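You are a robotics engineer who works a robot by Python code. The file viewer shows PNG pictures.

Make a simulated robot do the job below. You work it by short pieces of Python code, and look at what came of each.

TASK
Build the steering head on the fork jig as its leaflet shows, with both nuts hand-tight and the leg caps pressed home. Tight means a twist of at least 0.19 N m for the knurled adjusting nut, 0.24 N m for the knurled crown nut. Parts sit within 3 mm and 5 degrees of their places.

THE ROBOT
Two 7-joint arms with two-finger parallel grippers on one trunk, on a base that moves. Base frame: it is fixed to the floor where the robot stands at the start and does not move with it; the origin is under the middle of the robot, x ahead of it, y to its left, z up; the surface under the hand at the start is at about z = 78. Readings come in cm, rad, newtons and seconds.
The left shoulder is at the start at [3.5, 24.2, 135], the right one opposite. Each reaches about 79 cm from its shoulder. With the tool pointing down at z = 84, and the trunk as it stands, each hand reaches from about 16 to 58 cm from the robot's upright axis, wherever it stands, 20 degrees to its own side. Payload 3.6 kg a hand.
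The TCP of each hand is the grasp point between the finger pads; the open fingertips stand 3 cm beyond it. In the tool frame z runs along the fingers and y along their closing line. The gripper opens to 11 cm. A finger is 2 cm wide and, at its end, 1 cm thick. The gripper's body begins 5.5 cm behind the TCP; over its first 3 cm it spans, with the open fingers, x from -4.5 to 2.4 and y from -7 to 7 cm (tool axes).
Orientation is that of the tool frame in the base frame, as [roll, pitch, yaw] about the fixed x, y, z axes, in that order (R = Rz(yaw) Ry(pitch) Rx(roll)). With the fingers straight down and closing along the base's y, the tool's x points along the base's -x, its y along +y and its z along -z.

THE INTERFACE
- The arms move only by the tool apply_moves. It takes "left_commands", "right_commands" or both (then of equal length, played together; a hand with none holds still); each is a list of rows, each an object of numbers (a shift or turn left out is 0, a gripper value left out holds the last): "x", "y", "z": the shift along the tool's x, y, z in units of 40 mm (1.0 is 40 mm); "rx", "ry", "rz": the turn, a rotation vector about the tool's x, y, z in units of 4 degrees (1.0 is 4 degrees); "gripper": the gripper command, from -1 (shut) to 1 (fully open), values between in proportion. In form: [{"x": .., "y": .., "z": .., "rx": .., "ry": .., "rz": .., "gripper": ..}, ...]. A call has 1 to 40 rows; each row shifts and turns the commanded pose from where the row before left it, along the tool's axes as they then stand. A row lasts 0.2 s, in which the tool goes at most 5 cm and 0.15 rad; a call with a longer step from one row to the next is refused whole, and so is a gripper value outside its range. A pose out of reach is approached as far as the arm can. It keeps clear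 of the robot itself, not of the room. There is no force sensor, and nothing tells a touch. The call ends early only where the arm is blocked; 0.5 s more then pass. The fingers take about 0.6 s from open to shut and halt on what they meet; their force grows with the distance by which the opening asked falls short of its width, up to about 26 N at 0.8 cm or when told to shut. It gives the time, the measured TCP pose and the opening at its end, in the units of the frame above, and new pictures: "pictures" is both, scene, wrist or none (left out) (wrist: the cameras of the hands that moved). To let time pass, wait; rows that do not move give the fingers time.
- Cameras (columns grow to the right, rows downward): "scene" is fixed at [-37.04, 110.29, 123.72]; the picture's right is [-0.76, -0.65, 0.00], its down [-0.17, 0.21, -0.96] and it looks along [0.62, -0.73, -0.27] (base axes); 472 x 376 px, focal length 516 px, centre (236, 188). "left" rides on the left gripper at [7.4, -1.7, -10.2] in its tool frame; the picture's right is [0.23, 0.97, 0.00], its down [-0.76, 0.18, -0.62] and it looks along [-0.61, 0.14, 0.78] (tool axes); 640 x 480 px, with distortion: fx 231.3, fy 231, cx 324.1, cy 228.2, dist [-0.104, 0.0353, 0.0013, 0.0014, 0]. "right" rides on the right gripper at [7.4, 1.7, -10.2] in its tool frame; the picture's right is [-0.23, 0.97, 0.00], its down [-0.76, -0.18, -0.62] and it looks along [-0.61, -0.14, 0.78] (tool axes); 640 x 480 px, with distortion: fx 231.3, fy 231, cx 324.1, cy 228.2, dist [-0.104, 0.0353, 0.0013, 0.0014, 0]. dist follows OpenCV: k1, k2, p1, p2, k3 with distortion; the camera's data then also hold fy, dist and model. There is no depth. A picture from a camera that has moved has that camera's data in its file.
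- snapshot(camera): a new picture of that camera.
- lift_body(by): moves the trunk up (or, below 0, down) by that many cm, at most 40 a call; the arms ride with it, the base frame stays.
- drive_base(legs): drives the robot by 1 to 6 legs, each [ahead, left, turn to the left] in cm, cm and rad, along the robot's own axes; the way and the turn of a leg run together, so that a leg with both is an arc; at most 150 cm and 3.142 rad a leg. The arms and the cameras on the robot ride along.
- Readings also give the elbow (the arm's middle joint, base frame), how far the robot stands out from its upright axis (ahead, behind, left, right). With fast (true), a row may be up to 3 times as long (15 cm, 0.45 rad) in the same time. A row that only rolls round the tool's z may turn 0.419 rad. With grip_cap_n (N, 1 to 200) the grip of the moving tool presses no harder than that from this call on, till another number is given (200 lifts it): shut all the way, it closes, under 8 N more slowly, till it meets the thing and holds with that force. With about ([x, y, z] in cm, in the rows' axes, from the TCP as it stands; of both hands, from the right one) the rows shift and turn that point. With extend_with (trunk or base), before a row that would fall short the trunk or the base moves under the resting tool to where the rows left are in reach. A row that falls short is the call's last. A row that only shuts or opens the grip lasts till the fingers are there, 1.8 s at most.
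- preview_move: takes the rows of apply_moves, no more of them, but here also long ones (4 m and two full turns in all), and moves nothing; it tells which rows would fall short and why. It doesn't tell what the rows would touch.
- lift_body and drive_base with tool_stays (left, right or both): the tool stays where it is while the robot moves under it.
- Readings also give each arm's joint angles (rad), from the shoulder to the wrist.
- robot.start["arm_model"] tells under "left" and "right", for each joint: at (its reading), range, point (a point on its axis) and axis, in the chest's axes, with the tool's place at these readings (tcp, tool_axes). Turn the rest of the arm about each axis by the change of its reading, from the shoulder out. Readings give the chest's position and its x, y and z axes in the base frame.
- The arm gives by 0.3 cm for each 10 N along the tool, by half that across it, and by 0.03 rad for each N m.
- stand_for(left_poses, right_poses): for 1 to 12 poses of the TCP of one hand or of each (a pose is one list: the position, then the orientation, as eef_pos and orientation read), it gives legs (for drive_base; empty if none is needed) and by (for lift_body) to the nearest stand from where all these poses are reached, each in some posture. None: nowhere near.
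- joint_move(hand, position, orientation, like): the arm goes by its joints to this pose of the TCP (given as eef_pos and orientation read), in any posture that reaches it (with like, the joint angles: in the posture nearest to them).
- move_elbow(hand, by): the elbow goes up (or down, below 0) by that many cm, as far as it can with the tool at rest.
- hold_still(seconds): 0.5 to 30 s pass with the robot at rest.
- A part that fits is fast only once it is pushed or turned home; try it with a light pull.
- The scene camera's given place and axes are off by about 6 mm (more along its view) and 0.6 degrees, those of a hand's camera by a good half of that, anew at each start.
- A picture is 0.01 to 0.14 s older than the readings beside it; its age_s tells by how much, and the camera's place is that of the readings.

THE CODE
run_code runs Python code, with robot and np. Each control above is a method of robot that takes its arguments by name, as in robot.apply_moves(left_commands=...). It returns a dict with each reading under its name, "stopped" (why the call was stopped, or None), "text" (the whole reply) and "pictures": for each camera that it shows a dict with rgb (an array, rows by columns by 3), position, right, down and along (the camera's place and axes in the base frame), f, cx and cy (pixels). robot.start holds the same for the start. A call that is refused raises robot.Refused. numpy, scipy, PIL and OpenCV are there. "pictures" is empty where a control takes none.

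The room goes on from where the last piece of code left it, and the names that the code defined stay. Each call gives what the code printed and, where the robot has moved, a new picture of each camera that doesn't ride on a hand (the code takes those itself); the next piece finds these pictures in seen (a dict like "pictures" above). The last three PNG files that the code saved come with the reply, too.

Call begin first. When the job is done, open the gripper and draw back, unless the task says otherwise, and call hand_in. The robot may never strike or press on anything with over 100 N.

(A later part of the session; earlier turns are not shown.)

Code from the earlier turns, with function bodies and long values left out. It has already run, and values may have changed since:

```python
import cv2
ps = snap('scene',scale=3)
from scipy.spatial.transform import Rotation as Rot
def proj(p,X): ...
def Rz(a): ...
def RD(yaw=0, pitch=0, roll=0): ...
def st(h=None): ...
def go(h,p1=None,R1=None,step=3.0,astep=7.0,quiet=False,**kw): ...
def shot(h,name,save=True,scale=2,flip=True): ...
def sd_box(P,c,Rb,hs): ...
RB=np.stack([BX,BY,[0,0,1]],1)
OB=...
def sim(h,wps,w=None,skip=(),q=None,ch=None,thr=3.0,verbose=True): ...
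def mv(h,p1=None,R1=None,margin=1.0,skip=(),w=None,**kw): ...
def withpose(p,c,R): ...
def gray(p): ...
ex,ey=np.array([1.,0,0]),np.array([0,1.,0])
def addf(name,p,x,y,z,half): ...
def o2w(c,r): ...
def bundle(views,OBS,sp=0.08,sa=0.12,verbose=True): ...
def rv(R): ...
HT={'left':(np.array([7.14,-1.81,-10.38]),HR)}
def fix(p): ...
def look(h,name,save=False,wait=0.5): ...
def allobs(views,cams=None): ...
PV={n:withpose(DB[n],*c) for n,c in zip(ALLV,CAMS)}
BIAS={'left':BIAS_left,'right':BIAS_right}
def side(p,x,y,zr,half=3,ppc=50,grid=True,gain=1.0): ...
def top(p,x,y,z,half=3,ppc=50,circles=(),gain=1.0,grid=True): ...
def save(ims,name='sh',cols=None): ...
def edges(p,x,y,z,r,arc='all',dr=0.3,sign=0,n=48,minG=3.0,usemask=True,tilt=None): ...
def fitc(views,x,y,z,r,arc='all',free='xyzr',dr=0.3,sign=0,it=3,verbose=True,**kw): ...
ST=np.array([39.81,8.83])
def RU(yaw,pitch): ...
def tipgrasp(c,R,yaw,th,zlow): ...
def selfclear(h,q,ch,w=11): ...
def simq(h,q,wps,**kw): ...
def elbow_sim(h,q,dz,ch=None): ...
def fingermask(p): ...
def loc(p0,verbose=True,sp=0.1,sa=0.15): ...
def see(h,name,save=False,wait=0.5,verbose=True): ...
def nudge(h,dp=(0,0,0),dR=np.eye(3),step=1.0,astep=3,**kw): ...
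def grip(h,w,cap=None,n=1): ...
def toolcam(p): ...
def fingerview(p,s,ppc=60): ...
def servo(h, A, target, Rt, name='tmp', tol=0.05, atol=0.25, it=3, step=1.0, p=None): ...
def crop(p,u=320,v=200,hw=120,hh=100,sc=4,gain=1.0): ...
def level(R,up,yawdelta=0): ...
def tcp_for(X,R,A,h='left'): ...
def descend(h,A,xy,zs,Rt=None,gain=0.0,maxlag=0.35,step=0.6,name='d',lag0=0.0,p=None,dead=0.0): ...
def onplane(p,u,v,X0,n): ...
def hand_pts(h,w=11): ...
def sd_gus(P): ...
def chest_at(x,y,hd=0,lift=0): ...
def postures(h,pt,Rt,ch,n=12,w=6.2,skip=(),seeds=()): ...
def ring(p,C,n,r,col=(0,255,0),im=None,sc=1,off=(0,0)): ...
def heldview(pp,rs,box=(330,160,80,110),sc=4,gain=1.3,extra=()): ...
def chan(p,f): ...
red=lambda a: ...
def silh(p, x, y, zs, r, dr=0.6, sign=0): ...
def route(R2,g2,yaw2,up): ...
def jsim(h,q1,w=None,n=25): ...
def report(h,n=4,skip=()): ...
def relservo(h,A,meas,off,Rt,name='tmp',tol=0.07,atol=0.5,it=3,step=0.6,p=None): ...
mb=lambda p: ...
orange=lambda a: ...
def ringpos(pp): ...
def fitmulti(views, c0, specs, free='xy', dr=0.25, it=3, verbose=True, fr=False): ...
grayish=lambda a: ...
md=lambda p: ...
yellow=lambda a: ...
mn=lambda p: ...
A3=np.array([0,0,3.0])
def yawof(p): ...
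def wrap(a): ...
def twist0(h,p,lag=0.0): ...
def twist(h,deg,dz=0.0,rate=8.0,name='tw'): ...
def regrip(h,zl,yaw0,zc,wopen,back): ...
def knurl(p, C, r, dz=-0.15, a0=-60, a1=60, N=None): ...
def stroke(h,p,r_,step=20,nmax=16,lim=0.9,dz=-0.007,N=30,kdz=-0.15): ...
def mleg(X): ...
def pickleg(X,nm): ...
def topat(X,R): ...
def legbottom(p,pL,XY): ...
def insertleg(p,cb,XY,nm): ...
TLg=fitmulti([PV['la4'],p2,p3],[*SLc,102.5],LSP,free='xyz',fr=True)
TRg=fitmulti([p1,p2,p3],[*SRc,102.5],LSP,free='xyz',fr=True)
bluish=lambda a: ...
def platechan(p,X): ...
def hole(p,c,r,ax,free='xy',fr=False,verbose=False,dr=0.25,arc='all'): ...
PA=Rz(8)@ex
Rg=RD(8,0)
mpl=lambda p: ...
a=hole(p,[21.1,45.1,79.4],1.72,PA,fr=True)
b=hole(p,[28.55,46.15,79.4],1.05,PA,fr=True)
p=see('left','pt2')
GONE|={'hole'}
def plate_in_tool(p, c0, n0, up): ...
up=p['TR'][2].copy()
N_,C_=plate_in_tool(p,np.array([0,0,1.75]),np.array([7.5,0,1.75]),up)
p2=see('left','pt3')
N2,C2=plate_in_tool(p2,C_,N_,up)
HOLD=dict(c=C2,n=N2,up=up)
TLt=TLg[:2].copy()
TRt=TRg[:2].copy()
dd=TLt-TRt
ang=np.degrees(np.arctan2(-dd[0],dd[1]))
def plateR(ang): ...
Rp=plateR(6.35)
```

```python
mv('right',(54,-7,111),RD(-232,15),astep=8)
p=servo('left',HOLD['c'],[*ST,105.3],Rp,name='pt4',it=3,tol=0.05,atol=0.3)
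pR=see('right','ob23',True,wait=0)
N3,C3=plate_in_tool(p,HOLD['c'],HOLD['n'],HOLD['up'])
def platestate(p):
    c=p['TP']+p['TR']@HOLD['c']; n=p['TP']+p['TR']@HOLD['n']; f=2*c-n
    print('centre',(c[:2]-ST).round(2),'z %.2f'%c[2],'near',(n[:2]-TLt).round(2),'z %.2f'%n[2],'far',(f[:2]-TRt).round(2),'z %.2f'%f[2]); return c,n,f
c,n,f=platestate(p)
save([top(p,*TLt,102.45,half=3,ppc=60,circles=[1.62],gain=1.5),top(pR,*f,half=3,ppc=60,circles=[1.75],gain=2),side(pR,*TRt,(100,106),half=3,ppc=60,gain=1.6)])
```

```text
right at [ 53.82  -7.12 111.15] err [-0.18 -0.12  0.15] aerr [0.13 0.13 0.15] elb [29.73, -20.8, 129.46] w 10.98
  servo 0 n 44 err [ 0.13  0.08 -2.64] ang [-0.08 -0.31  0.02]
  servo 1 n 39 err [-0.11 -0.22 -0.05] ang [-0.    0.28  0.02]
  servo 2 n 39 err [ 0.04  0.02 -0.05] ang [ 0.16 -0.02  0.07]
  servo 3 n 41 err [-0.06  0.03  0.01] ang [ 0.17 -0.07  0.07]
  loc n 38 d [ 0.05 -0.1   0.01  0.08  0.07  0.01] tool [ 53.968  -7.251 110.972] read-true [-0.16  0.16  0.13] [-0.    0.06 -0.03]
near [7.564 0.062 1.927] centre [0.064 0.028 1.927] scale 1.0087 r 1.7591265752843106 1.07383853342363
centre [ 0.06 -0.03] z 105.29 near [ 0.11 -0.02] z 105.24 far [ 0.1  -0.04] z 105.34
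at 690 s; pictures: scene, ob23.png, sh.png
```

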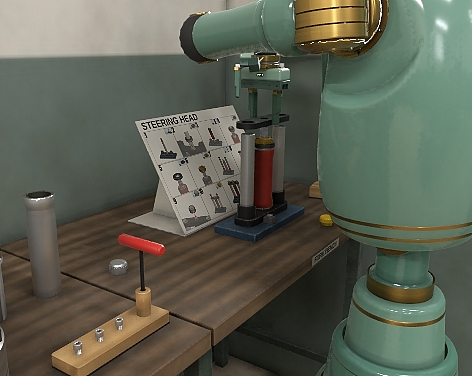

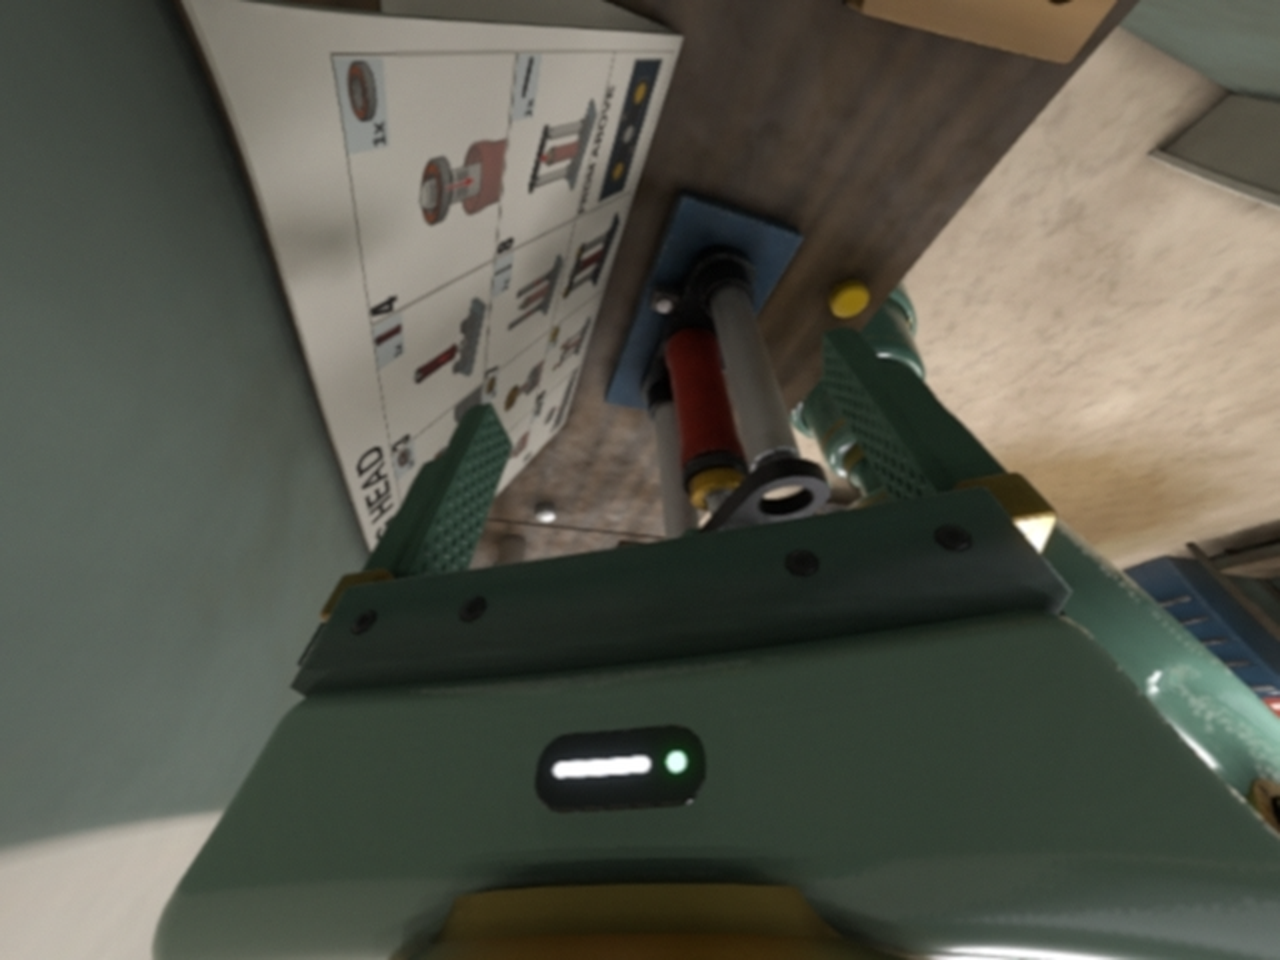

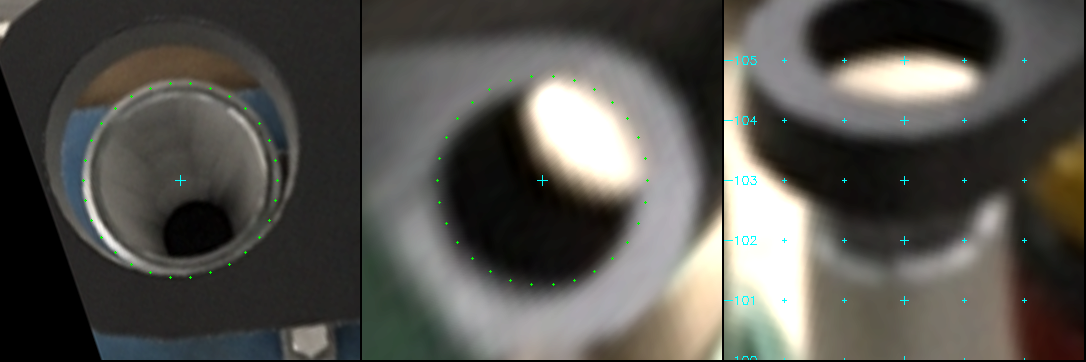

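```python
HOLD['c']=np.array([0.06,0.035,1.9]); HOLD['n']=np.array([7.56,0.045,1.9]); Rp=plateR(6.35)
p=servo('left',HOLD['c'],[*ST,104.95],Rp,name='pt5',it=4,tol=0.04,atol=0.3,p=p,step=0.3); platestate(p)
p,lag=descend('left',HOLD['c'],ST,[104.6,104.3,104.0,103.7,103.4,103.0,102.6,102.3,102.05,101.85,101.65],Rp,p=p,step=0.3,maxlag=0.22,name='pt6'); platestate(p)
pR=see('right','ob24',wait=0)
save([top(p,*TLt,102.45,half=3,ppc=60,circles=[1.62],gain=1.5),crop(p,sc=1.8,gain=1.6),side(pR,*TRt,(99,105),half=3.5,ppc=60,gain=1.6)])
```

```text
servo 0 n 41 err [-0.05  0.02 -0.26] ang [ 0.17 -0.07  0.36]
  servo 1 n 40 err [ 0.03 -0.07 -0.  ] ang [-0.13  0.28 -0.14]
  servo 2 n 40 err [-0.01  0.03 -0.08] ang [ 0.15 -0.2   0.36]
  servo 3 n 40 err [-0.03 -0.01  0.06] ang [-0.18  0.13 -0.16]
  servo 4 n 40 err [ 0.01  0.01 -0.01] ang [-0.18  0.13 -0.16]
centre [-0.01 -0.01] z 104.96 near [ 0.01 -0.  ] z 104.96 far [ 0.06 -0.02] z 104.97
  z 104.60 lag 0.03 xy err [-0.03 -0.03] n 39 w 5.2 [ 0.14 -0.16  0.11]
  z 104.30 lag 0.01 xy err [-0.06 -0.05] n 38 w 5.2 [ 0.16 -0.16  0.13]
  z 104.00 lag -0.01 xy err [-0.02  0.  ] n 38 w 5.2 [ 0.16 -0.1   0.13]
  z 103.70 lag 0.01 xy err [-0.03  0.  ] n 40 w 5.2 [ 0.14 -0.14  0.13]
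  z 103.40 lag -0.02 xy err [-0.03 -0.03] n 39 w 5.2 [ 0.17 -0.11  0.16]
  z 103.00 lag -0.04 xy err [0. 0.] n 35 w 5.2 [ 0.1  -0.11  0.15]
  z 102.60 lag 0.03 xy err [-0.03 -0.02] n 36 w 5.2 [ 0.18 -0.13  0.16]
  z 102.30 lag -0.01 xy err [0.01 0.  ] n 34 w 5.2 [ 0.15 -0.05  0.13]
  z 102.05 lag -0.00 xy err [-0.03 -0.01] n 36 w 5.2 [ 0.18 -0.15  0.15]
  z 101.85 lag 0.00 xy err [-0.05 -0.03] n 33 w 5.2 [ 0.13 -0.12  0.11]
  z 101.65 lag 0.20 xy err [-0.05 -0.02] n 33 w 5.2 [ 0.01 -0.    0.1 ]
centre [-0.05 -0.02] z 101.85 near [-0.02 -0.01] z 101.82 far [ 0.02 -0.03] z 101.87
  loc n 36 d [ 0.05 -0.09  0.02  0.07  0.05 -0.01] tool [ 53.917  -7.263 110.978] read-true [-0.14  0.15  0.01] [ 0.    0.09 -0.  ]
at 706 s; pictures: scene, sh.png
```

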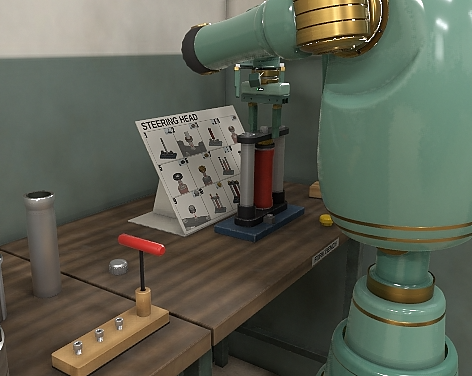

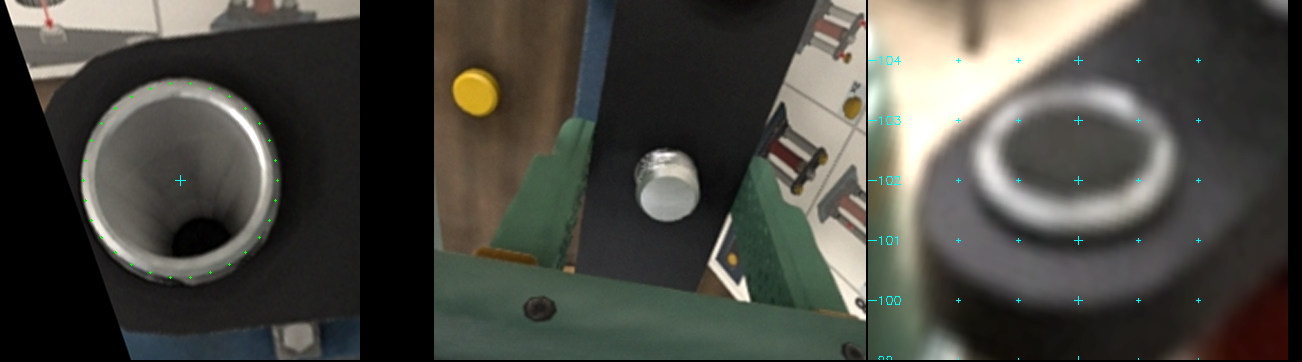

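```python
nudge('left',(0,0,0.18)); grip('left',7,n=2); nudge('left',(0,0,7.5),step=1.2)
OB['top']=lambda P:sd_box(P,np.array([*ST,101.25]),RB,np.array([2.6,10.1,0.7]))
p=see('left','pt7')
mv('left',(40,34,111),RD(-30,0),step=3); mv('left',(44,51,104),RD(10,0),step=3); report('left'); p1=see('left','cn0'); mv('left',(43.5,51.6,88),RD(10,0),step=2.5); report('left'); p2=see('left','cn1')
save([top(p2,43.5,51.6,80.3,half=3,ppc=60,circles=[1.9],gain=1.2),side(PV['pt0'],43.5,51.6,(76,83),half=3,ppc=52),side(ps,44.5,51,(77,84),half=3,ppc=52),top(p1,43.5,51.6,80.3,half=3,ppc=60,circles=[1.9],gain=1.2)])
```

```text
left width 7.02 at [ 39.57   8.86 103.66]
  loc n 53 d [-0.24 -0.07 -0.05  0.07 -0.13 -0.09] tool [ 39.805   8.702 111.17 ] read-true [-0.06  0.05 -0.02] [-0.01 -0.04 -0.05]
left at [ 39.88  33.96 111.07] err [-0.12 -0.04  0.07] aerr [-0.38  0.22  0.  ] elb [28.59, 60.5, 129.73] w 7.02
left at [ 43.87  51.14 104.09] err [-0.13  0.14  0.09] aerr [0.03 0.01 0.35] elb [21.36, 68.64, 126.28] w 7.02
      {('grey', 'finger'): 7.4, ('grey', 'body'): 12.6, ('grey', 'wrist'): 17.4, ('tkey', 'finger'): 17.6} q [1.625, 1.031, -1.67, 1.787, 2.072, -1.752, 1.482]
  loc n 13 d [ 0.03  0.02  0.06  0.03 -0.07  0.05] tool [ 44.161  51.098 104.178] read-true [-0.29  0.04 -0.08] [-0.1  -0.02  0.13]
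left at [43.66 51.68 87.88] err [ 0.16  0.08 -0.12] aerr [ 0.22  0.27 -0.4 ] elb [22.24, 66.9, 118.79] w 7.02
      {('grey', 'body'): 4.0, ('cnut', 'finger'): 4.7, ('grey', 'finger'): 5.3, ('grey', 'wrist'): 6.8} q [1.271, 0.922, -1.686, 1.573, 1.714, -1.375, 1.278]
  loc n 0 d [0. 0. 0. 0. 0. 0.] tool [43.82  51.519 87.958] read-true [-0.17  0.16 -0.03] [ 0.12 -0.09 -0.03]
at 717 s; pictures: scene, sh.png
```

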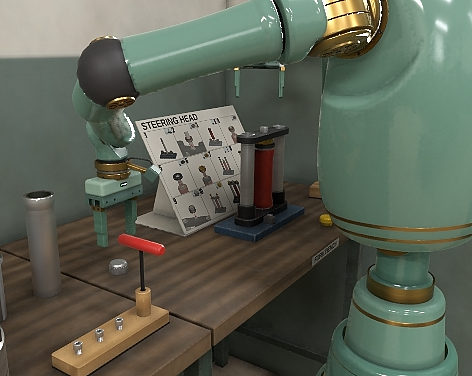

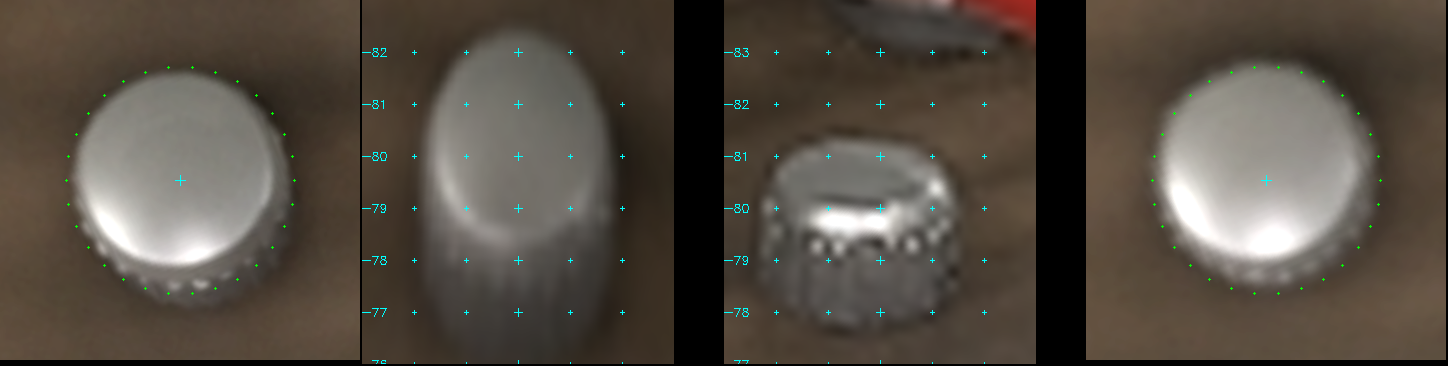

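```python
cv_=[PV[n] for n in ['cn0','cn1','pt0','s1','cl0','cl4','cl5','cl6','cl11','pl']]
CN=fitmulti(cv_,[43.6,51.7,80.1],[(0,1.62,'near',-1,None)],free='xyz',fr=True,dr=0.3)
print(fitmulti(cv_,CN[:3],[(0,1.65,'far',-1,None)],free='',fr=True,dr=0.3))
for n in ['cl0','pt0','cs1','cl11']: print(n,silh(PV[n],*CN[:2],[78.8],1.85,dr=0.4)[0])
save([top(p,*CN[:3],half=2.6,ppc=55,circles=[CN[3]],gain=1.2) for p in cv_[:5]])
```

```text
[43.816 51.747 80.039  1.605] n 238 mad 0.028
[43.816 51.747 80.039  1.663] n 240 mad 0.034
[43.816 51.747 80.039  1.663]
cl0 [[78.8   0.15  1.66]]
pt0 [[78.8   0.16  1.69]]
cs1 [[78.8  -0.14  1.69]]
cl11 [[78.8  -0.06  1.81]]
at 717 s; pictures: sh.png
```

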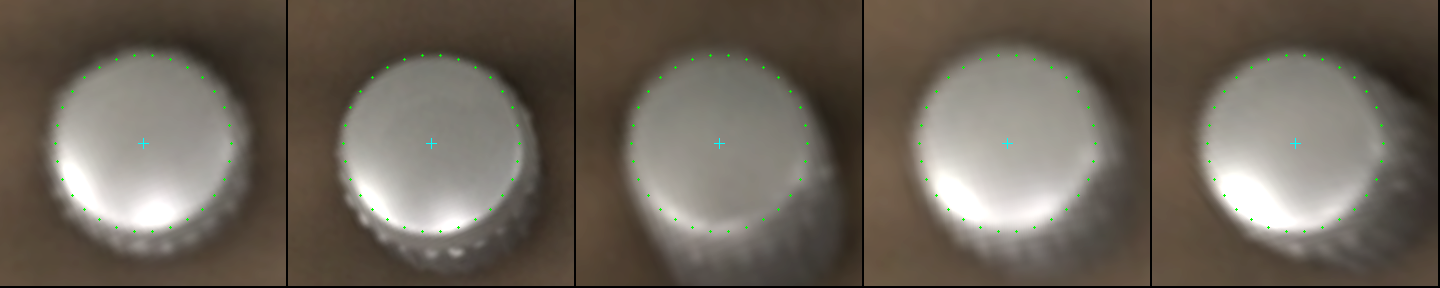

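```python
import inspect
st()
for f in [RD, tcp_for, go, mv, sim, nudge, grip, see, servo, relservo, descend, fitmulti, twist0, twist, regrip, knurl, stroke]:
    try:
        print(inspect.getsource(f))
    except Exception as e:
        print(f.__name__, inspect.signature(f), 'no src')
print(BIAS, HOLD, OB.keys(), GONE)
```

```text
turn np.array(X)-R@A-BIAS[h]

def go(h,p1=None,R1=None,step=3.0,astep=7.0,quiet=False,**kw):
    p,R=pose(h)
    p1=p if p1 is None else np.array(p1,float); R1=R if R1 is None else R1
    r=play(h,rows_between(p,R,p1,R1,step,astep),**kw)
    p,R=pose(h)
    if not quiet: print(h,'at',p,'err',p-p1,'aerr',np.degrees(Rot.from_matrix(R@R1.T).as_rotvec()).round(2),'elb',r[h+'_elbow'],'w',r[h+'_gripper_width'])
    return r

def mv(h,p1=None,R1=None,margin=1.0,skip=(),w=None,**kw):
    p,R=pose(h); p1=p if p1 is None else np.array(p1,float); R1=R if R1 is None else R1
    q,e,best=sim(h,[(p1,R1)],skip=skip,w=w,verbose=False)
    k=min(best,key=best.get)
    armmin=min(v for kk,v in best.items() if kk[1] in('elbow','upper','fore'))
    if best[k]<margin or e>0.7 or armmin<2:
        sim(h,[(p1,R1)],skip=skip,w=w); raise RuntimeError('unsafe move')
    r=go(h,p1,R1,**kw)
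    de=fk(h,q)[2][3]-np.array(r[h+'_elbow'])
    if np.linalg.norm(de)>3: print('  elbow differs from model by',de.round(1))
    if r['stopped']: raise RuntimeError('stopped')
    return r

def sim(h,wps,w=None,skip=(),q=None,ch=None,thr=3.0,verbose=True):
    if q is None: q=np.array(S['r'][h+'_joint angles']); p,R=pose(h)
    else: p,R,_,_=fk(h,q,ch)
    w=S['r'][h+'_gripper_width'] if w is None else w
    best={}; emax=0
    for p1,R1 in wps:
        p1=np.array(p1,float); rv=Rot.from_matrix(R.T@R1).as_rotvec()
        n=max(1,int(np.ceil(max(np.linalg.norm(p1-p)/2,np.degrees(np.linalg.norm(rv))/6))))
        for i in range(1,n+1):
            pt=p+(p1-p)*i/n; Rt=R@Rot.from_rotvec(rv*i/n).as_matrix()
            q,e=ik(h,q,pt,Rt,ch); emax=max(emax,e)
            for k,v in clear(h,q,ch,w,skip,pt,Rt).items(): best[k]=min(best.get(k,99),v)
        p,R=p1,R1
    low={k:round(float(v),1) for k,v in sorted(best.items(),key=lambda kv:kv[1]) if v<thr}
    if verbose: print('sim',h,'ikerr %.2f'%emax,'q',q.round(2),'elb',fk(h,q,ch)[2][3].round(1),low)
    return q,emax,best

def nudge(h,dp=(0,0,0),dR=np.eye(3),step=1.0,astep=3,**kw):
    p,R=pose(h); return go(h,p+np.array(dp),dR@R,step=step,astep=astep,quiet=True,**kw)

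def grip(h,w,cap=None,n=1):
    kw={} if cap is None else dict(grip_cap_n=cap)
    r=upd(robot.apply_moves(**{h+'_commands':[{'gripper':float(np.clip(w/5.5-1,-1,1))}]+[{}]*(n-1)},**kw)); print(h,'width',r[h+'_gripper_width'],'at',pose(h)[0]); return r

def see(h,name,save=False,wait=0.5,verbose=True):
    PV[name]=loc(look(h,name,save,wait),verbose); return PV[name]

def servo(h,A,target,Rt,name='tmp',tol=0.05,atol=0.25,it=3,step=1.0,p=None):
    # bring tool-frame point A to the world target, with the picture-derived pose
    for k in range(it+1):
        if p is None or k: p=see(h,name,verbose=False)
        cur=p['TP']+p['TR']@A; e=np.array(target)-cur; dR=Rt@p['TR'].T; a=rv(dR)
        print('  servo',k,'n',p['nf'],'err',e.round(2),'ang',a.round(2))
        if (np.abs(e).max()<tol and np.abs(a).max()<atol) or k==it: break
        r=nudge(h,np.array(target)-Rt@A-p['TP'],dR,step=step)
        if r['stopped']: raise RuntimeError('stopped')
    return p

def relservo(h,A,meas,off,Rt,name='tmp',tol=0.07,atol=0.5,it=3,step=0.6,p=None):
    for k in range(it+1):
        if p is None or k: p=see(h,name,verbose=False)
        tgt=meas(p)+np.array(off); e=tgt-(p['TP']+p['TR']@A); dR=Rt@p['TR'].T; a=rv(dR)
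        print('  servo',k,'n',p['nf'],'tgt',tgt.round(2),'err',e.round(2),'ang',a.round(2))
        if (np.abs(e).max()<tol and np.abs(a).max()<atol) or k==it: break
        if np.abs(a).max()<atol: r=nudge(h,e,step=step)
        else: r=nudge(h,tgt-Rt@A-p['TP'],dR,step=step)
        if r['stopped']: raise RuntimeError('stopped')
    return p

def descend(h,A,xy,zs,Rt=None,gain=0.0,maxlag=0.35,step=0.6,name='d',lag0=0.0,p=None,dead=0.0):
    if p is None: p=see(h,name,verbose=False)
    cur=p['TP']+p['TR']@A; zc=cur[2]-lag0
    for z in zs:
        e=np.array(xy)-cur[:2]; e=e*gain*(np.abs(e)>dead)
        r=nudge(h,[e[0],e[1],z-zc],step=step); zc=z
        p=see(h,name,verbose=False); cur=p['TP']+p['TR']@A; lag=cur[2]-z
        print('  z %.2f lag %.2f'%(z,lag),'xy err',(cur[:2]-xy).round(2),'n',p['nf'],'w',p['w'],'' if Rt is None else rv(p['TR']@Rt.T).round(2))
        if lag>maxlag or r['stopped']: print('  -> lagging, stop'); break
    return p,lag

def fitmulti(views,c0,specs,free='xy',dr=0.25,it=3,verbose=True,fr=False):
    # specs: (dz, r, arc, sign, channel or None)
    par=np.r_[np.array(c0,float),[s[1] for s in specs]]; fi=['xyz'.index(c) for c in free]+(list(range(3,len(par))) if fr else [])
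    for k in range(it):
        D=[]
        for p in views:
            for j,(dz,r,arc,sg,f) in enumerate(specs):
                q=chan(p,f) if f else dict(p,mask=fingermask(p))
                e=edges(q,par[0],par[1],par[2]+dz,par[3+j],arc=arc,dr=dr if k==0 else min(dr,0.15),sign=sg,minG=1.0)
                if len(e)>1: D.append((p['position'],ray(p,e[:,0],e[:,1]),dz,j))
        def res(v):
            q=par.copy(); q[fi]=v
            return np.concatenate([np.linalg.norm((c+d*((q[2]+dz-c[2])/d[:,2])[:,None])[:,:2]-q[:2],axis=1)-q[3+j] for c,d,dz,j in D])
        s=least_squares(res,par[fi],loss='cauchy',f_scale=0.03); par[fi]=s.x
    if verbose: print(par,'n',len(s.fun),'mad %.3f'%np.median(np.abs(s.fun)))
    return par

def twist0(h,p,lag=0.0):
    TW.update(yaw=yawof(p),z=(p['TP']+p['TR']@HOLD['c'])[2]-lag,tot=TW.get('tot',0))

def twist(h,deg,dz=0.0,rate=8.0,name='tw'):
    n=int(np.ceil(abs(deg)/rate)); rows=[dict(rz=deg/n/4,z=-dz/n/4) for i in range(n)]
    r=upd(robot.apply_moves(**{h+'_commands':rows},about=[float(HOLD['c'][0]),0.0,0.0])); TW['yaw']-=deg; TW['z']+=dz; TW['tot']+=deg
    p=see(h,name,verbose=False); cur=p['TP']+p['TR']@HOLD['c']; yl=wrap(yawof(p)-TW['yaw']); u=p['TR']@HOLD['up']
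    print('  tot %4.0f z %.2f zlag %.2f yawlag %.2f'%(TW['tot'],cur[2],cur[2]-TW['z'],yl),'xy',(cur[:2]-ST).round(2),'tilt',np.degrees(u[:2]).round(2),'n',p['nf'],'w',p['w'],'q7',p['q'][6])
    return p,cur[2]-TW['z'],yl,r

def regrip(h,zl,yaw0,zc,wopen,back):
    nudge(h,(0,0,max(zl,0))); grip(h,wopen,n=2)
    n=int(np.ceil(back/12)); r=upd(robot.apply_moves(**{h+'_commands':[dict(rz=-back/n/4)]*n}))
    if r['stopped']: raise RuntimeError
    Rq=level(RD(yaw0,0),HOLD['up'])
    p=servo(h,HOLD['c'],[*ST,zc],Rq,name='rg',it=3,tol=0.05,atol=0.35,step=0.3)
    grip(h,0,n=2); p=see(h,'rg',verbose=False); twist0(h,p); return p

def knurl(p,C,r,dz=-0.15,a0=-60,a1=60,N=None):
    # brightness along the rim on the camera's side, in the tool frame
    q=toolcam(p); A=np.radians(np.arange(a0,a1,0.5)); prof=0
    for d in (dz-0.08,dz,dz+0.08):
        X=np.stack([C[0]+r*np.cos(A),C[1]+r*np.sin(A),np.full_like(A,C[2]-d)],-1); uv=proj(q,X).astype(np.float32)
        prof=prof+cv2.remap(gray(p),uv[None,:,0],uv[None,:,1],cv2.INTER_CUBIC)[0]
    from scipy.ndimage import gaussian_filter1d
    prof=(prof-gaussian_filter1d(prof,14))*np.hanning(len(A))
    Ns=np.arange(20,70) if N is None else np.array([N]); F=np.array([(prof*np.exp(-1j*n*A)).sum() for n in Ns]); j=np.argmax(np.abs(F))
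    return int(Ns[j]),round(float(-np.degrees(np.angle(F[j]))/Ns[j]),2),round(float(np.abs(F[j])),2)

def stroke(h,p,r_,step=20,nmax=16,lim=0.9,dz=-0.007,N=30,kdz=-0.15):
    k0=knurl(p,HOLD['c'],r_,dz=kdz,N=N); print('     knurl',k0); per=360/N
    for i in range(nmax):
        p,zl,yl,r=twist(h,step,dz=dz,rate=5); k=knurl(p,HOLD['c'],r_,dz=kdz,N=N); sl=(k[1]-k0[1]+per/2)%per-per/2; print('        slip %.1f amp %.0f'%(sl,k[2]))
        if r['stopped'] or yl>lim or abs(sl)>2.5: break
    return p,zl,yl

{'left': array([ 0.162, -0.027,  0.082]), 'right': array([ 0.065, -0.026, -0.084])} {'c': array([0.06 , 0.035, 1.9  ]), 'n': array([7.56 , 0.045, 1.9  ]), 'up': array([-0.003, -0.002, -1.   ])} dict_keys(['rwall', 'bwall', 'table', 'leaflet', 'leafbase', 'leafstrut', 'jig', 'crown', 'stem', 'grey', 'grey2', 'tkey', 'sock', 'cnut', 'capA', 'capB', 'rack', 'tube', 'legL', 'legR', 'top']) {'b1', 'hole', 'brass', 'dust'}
at 717 s; pictures: none, as the robot has not moved
```

```python
p=see('left','cn0',save=True)
print(p['TP'],rv(p['TR']@RD(10,0).T))
```

```text
  loc n 0 d [0. 0. 0. 0. 0. 0.] tool [43.82  51.531 87.968] read-true [-0.24 -0.03  0.08] [ 0.12 -0.09 -0.03]
[43.82  51.531 87.968] [ 0.12   0.251 -0.307]
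at 717 s; pictures: scene, cn0.png
```

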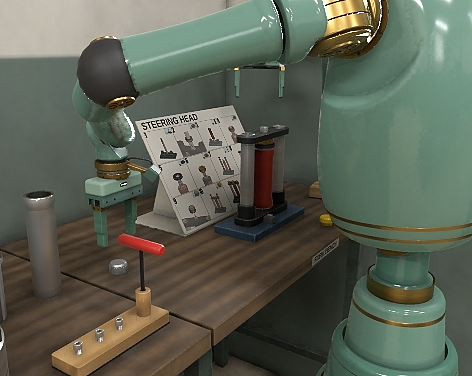

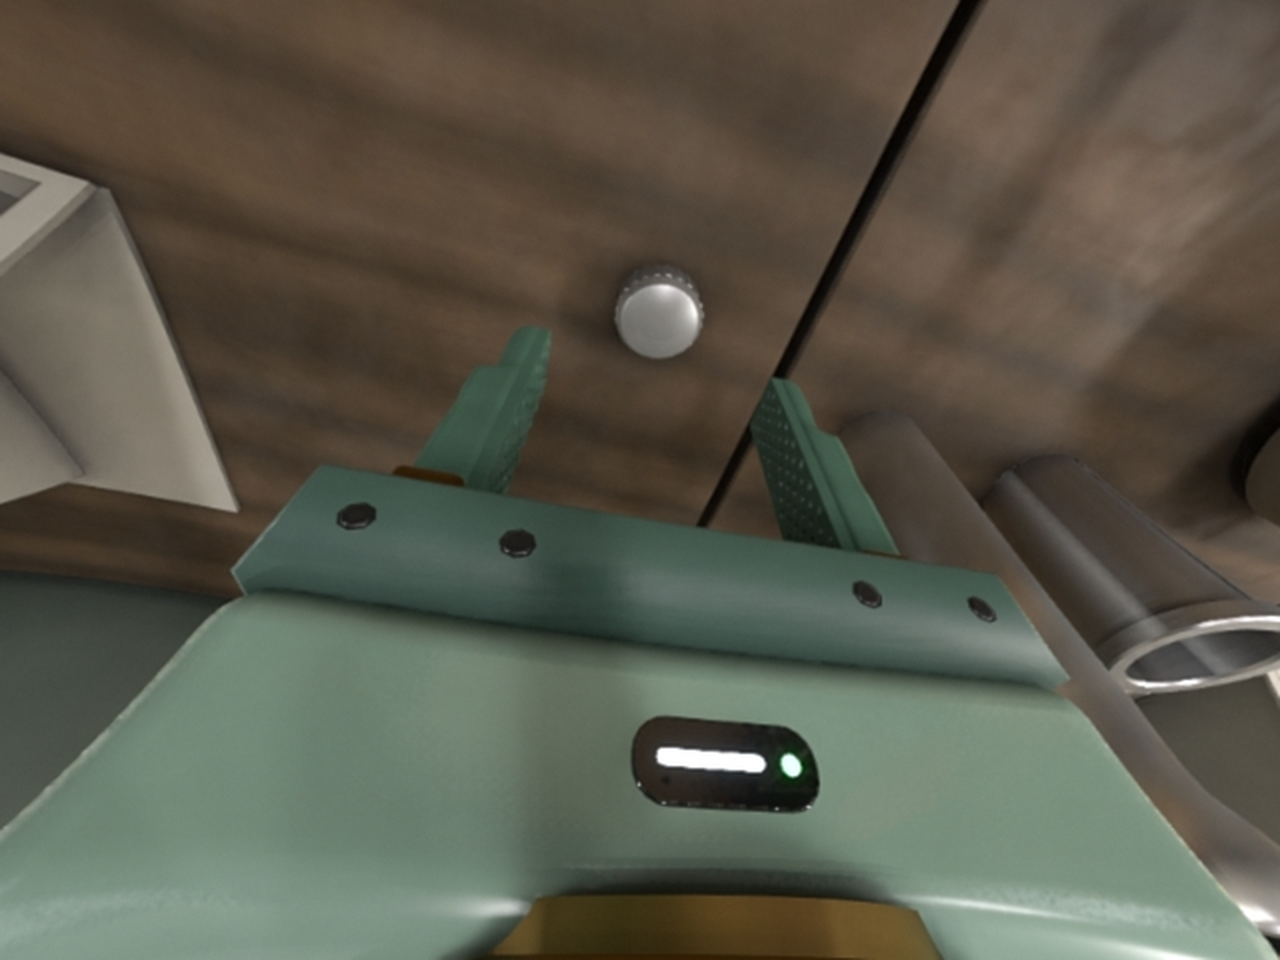

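```python
print(robot.start['arm_model']['left'])
q,e,b=sim('left',[((43.7,51.7,105),RD(10,0)),((42,35,112),RD(10,0)),((*ST,112),RD(10,0)),((*ST,105.4),RD(10,0))],w=3.7,skip=('cnut',))
q0=q.copy()
for y in range(40,200,30):
    print(y,end=' '); q,e,b=sim('left',[((*ST,105.4),RD(y,0))],q=q,w=5.0,skip=('cnut',))
q=q0.copy()
for y in range(-20,-300,-30):
    print(y,end=' '); q,e,b=sim('left',[((*ST,105.4),RD(y,0))],q=q,w=5.0,skip=('cnut',))
c=fitmulti([p],(43.82,51.75,80.04),[(0,1.605,'near',-1,None)])
```

```text
{'at': [0.8121, 1.02032, -0.79936, 1.86052, 1.95285, -2.13873, 1.39679], 'range': [[-1.15192, 2.96706], [-0.40143, 2.56563], [-2.56563, 2.56563], [0.03491, 2.51327], [-2.86234, 2.86234], [-2.86234, 2.86234], [-3.00197, 3.00197]], 'point': [[1.94, 17.35, 0.03], [1.94, 24.15, 0.03], [5.49, 32.13, -3.34], [16.48, 49.65, -10.94], [25.46, 46.16, -10.17], [40.66, 34.36, -6.54], [40.88, 34.36, -12.04]], 'axis': [[0.0, -1.0, -0.0002], [0.6877, -0.0001, 0.726], [-0.3797, -0.8523, 0.3596], [-0.0616, -0.3645, -0.9291], [-0.7761, 0.6029, -0.185], [-0.8725, -0.151, 0.4646], [-0.0411, -0.0003, 0.9992]], 'slides': [False, False, False, False, False, False, False], 'tcp': [41.44, 34.36, -25.53], 'tool_axes': [[-0.9992, -0.0011, -0.0411], [-0.0011, 1.0, 0.0003], [0.0411, 0.0003, -0.9992]]}
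sim left ikerr 0.00 q [ 1.7  -0.12 -1.73  1.33  2.18 -1.71  2.14] elb [ 33.3  36.7 128.4] {('top', 'finger'): 0.5, ('stem', 'finger'): 0.7, ('tube', 'finger'): 1.7, ('legR', 'finger'): 3.0}
40 sim left ikerr 0.01 q [ 1.77 -0.13 -1.82  1.33  2.23 -1.61  2.61] elb [ 33.1  36.4 130.2] {('top', 'finger'): 0.4, ('stem', 'finger'): 1.3, ('tube', 'finger'): 1.8, ('legR', 'finger'): 2.3, ('legL', 'finger'): 2.4}
70 sim left ikerr 0.01 q [ 1.95 -0.2  -2.04  1.33  2.4  -1.37  2.98] elb [ 31.8  34.6 134.8] {('top', 'finger'): 0.4, ('stem', 'finger'): 1.3, ('tube', 'finger'): 1.8, ('legR', 'finger'): 3.0, ('legL', 'finger'): 3.0}
100 sim left ikerr 3.00 q [ 2.25 -0.37 -2.43  1.44  2.79 -0.84  2.97] elb [ 27.4  30.4 141.5] {('top', 'finger'): 0.5, ('stem', 'finger'): 1.3, ('tube', 'finger'): 1.8}
130 sim left ikerr 10.53 q [ 2.34 -0.37 -2.54  1.68  2.79 -0.33  2.97] elb [ 26.2  30.6 143.6] {('top', 'finger'): -0.3, ('stem', 'finger'): 0.9, ('tube', 'finger'): 1.0}
160 sim left ikerr 18.27 q [ 2.37 -0.37 -2.54  1.96  2.79  0.32  2.97] elb [ 25.7  30.6 144.2] {('top', 'finger'): -0.8, ('tube', 'finger'): 0.1, ('stem', 'finger'): 0.9, ('legR', 'finger'): 2.5, ('legL', 'finger'): 2.6}
190 sim left ikerr 20.29 q [ 1.99  0.08 -2.47  2.08  2.79  0.74  2.97] elb [ 32.9  44.  135.4] {('stem', 'finger'): -1.2, ('top', 'finger'): -1.2, ('tube', 'finger'): -0.7, ('legR', 'finger'): 2.1, ('legL', 'finger'): 2.3, ('legL', 'body'): 2.4, ('top', 'body'): 2.7}
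-20 sim left ikerr 0.01 q [ 1.64 -0.11 -1.65  1.33  2.14 -1.8   1.66] elb [ 33.3  37.  126.6] {('top', 'finger'): 0.4, ('stem', 'finger'): 1.3, ('tube', 'finger'): 1.8, ('legR', 'finger'): 2.3, ('legL', 'finger'): 2.4}
-50 sim left ikerr 0.01 q [ 1.57 -0.11 -1.57  1.33  2.1  -1.9   1.18] elb [ 33.3  37.  124.9] {('top', 'finger'): 0.4, ('stem', 'finger'): 1.3, ('tube', 'finger'): 1.8, ('legR', 'finger'): 2.7, ('legL', 'finger'): 2.7}
-80 sim left ikerr 0.01 q [ 1.51 -0.11 -1.49  1.33  2.07 -1.99  0.7 ] elb [ 33.1  37.  123.2] {('top', 'finger'): 0.4, ('stem', 'finger'): 1.3, ('tube', 'finger'): 1.8}
-110 sim left ikerr 0.01 q [ 1.45 -0.12 -1.42  1.33  2.04 -2.09  0.21] elb [ 32.8  36.8 121.6] {('top', 'finger'): 0.4, ('stem', 'finger'): 1.3, ('tube', 'finger'): 1.8}
-140 sim left ikerr 0.00 q [ 1.39 -0.13 -1.34  1.33  2.02 -2.19 -0.27] elb [ 32.4  36.5 120.1] {('top', 'finger'): 0.4, ('stem', 'finger'): 1.3, ('tube', 'finger'): 1.8, ('legR', 'finger'): 2.7, ('legL', 'finger'): 2.8}
-170 sim left ikerr 0.00 q [ 1.33 -0.15 -1.27  1.33  2.   -2.29 -0.75] elb [ 31.9  36.  118.6] {('top', 'finger'): 0.4, ('stem', 'finger'): 1.3, ('tube', 'finger'): 1.8, ('legR', 'finger'): 2.3, ('legL', 'finger'): 2.4}
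-200 sim left ikerr 0.00 q [ 1.27 -0.17 -1.2   1.33  1.99 -2.39 -1.23] elb [ 31.2  35.5 117.1] {('top', 'finger'): 0.4, ('stem', 'finger'): 1.3, ('tube', 'finger'): 1.8, ('legR', 'finger'): 2.3, ('legL', 'finger'): 2.4}
-230 sim left ikerr 0.00 q [ 1.22 -0.19 -1.12  1.33  1.98 -2.51 -1.71] elb [ 30.5  34.8 115.7] {('top', 'finger'): 0.4, ('stem', 'finger'): 1.3, ('tube', 'finger'): 1.8, ('legR', 'finger'): 2.7, ('legL', 'finger'): 2.7}
-260 sim left ikerr 0.00 q [ 1.16 -0.22 -1.04  1.33  1.98 -2.64 -2.17] elb [ 29.6  34.  114.4] {('top', 'finger'): 0.4, ('stem', 'finger'): 1.3, ('tube', 'finger'): 1.8}
-290 sim left ikerr 0.00 q [ 1.1  -0.26 -0.97  1.33  2.01 -2.8  -2.61] elb [ 28.7  33.  113.1] {('top', 'finger'): 0.4, ('stem', 'finger'): 1.3, ('tube', 'finger'): 1.8}
[43.769 51.722 80.04   1.605] n 24 mad 0.011
at 717 s; pictures: none, as the robot has not moved
```

```python
del OB['cnut']
Rq=RD(10,0)
meas=lambda p:fitmulti([p],(43.8,51.73,80.04),[(0,1.605,'near',-1,None)],verbose=False)[:3]
AC=np.array([0,0,1.4])  # nut top in the tool frame
p=relservo('left',AC,meas,(0,0,3.0),Rq,name='cn1',tol=0.06,atol=0.35,step=1.5,p=p)
report('left')
save([crop(p,330,170,90,90,5,1.3)],'sh')
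print(p['TP'],p['tp'])
```

```text
servo 0 n 0 tgt [43.77 51.72 83.04] err [-0.04  0.19 -3.53] ang [-0.12 -0.25  0.31]
  servo 1 n 0 tgt [43.8  51.73 83.04] err [-0.01 -0.03 -0.01] ang [-0.19 -0.27  0.33]
      {('table', 'finger'): 3.4, ('grey', 'body'): 3.9, ('grey', 'finger'): 5.2, ('grey', 'wrist'): 6.5} q [1.197, 0.88, -1.684, 1.484, 1.658, -1.293, 1.22]
[43.817 51.76  84.449] [43.65 51.79 84.37]
at 719 s; pictures: scene, sh.png
```

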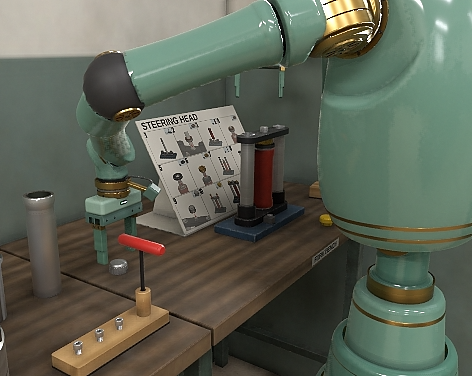

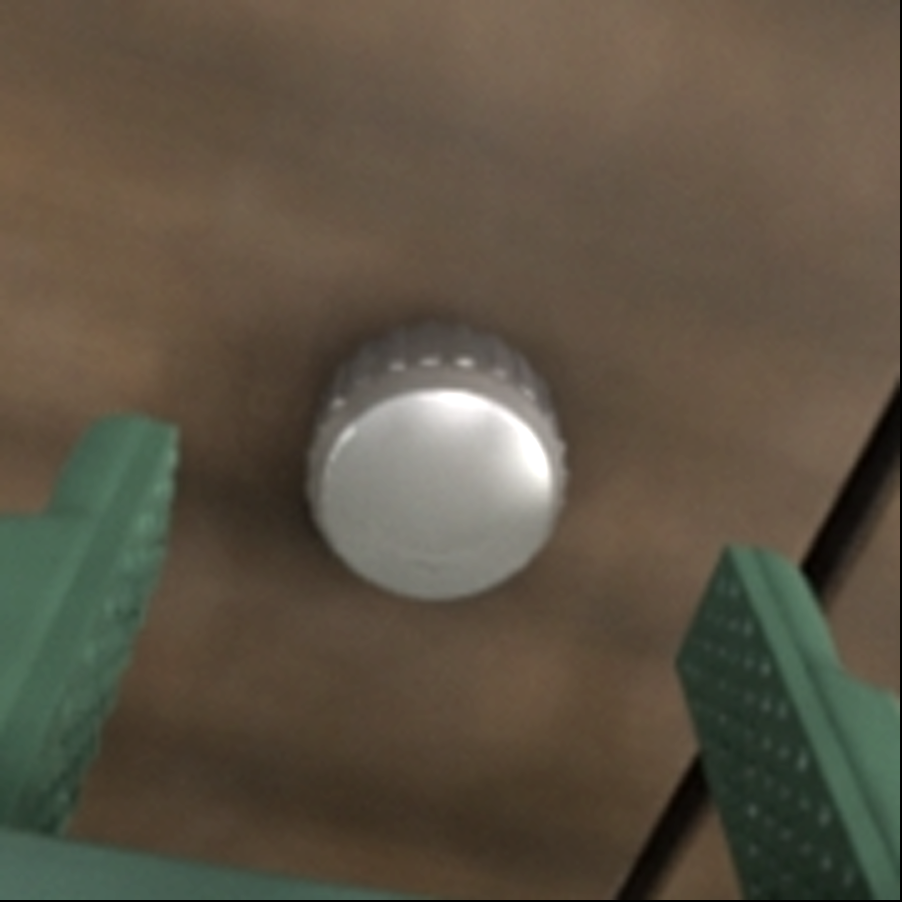

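```python
Rq=p['TR'].copy()
grip('left',5.5)
p=relservo('left',AC,meas,(0,0,0.6),RD(10,0),name='cn2',tol=0.06,atol=0.4,step=1.0,p=p)
p=relservo('left',AC,meas,(0,0,0.0),RD(10,0),name='cn3',tol=0.05,atol=0.4,step=0.4,p=p)
print(p['TP'],p['tp'])
c=fitmulti([PV['cn0'],PV['cn1'],PV['cn2'],PV['cn3']],(43.8,51.73,80.04),[(0,1.605,'near',-1,None)],free='xyz',fr=True)
s=shot('scene','sc',False)
save([crop(p,330,190,90,90,5,1.3),crop(s,118,255,30,30,15,1.3)],'sh')
```

```text
left width 5.51 at [43.7  51.8  84.42]
  servo 0 n 0 tgt [43.8  51.73 80.64] err [-0.01 -0.03 -2.41] ang [-0.19 -0.27  0.33]
  servo 1 n 0 tgt [43.82 51.82 80.64] err [-0.05 -0.13 -0.05] ang [-0.15 -0.3   0.28]
  servo 2 n 0 tgt [43.72 51.71 80.64] err [-0.   -0.02  0.11] ang [-0.15 -0.33  0.46]
  servo 3 n 0 tgt [43.84 51.74 80.64] err [ 0.06  0.07 -0.21] ang [-0.47  0.16 -0.16]
  servo 0 n 0 tgt [43.84 51.74 80.04] err [ 0.06  0.07 -0.81] ang [-0.47  0.16 -0.16]
  servo 1 n 0 tgt [43.84 51.75 80.04] err [-0.08  0.02  0.04] ang [ 0.14 -0.01 -0.12]
  servo 2 n 0 tgt [43.62 51.83 80.04] err [-0.02 -0.08  0.12] ang [ 0.14 -0.06 -0.23]
  servo 3 n 0 tgt [43.89 51.75 80.04] err [ 0.02  0.01 -0.11] ang [ 0.18 -0.02 -0.08]
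[43.87  51.745 81.55 ] [43.65 51.75 81.47]
[43.549 51.606 80.696  1.564] n 93 mad 0.014
at 727 s; pictures: scene, sh.png
```

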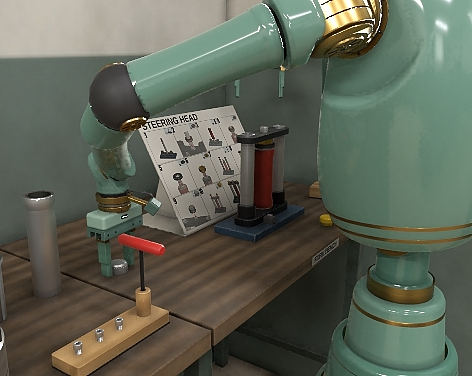

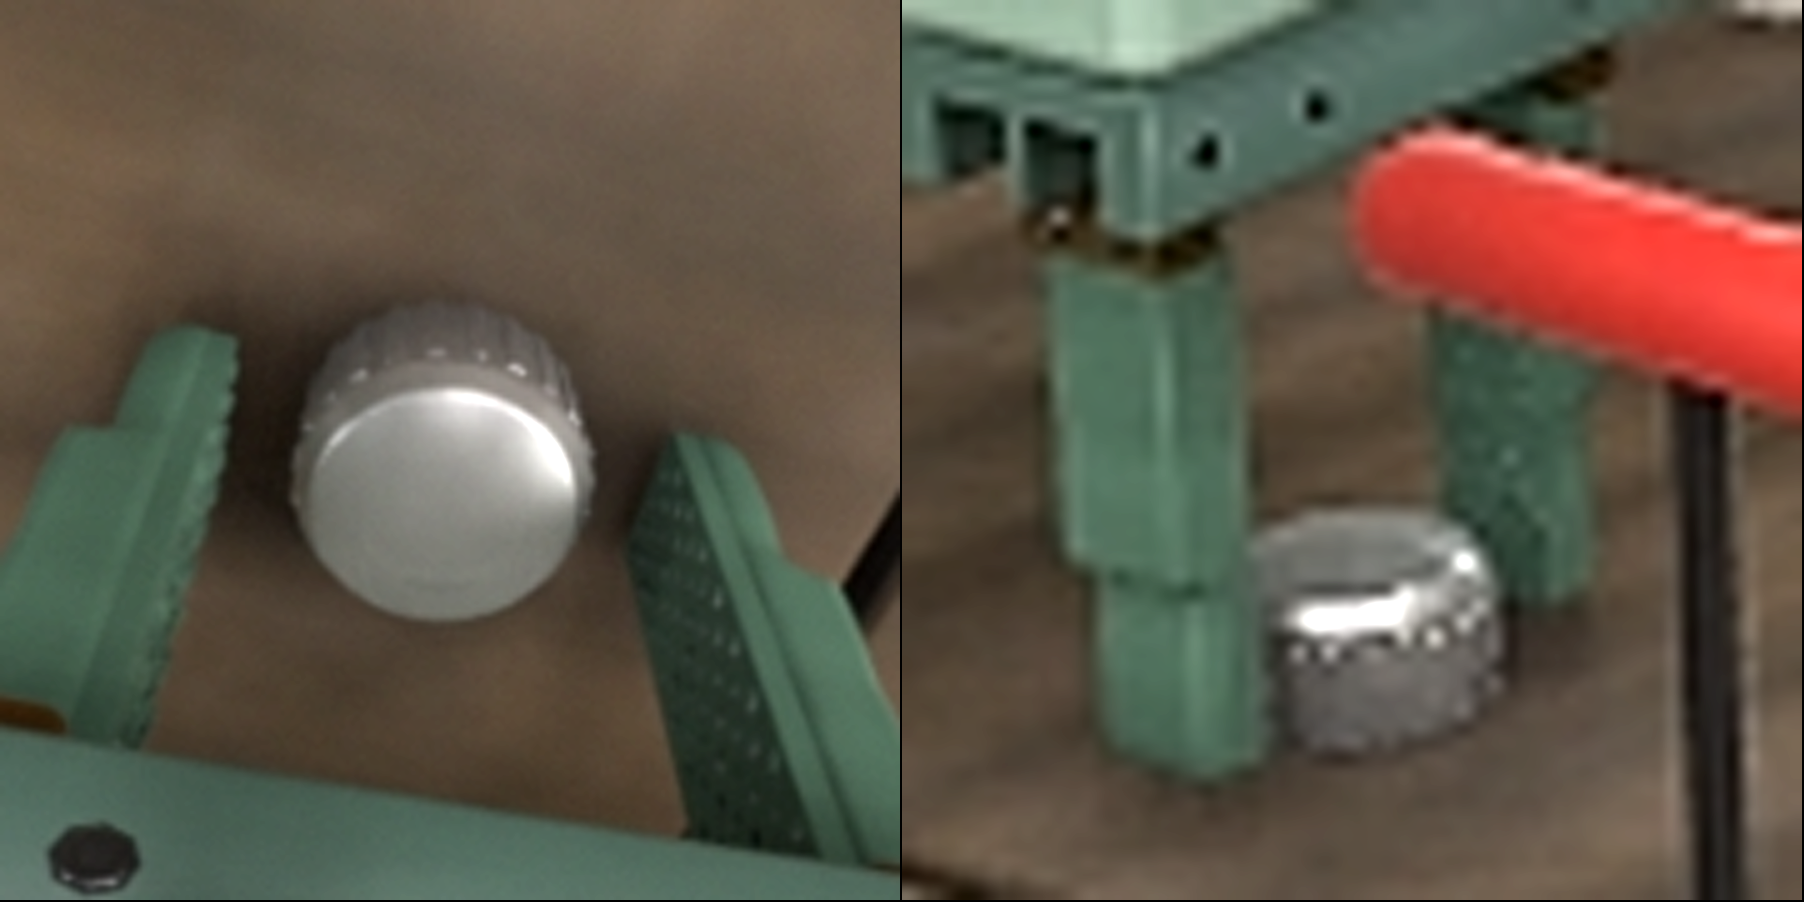

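```python
ims=[]
for nm in ['cn1','cn3']:
    pp=PV[nm]; c=meas(pp); box=(330,190 if nm=='cn3' else 170,50,50); sc=9
    im=crop(pp,*box,sc,1.6); off=(box[0]-box[2],box[1]-box[3])
    ring(pp,np.array([c[0],c[1],78.0]),np.array([0,0,1.]),1.85,im=im,sc=sc,off=off)
    ring(pp,np.array([c[0],c[1],79.5]),np.array([0,0,1.]),1.85,col=(0,255,255),im=im,sc=sc,off=off)
    ring(pp,c,np.array([0,0,1.]),1.605,col=(255,0,0),im=im,sc=sc,off=off)
    ims.append(im)
save(ims)
```

```text
at 727 s; pictures: sh.png
```

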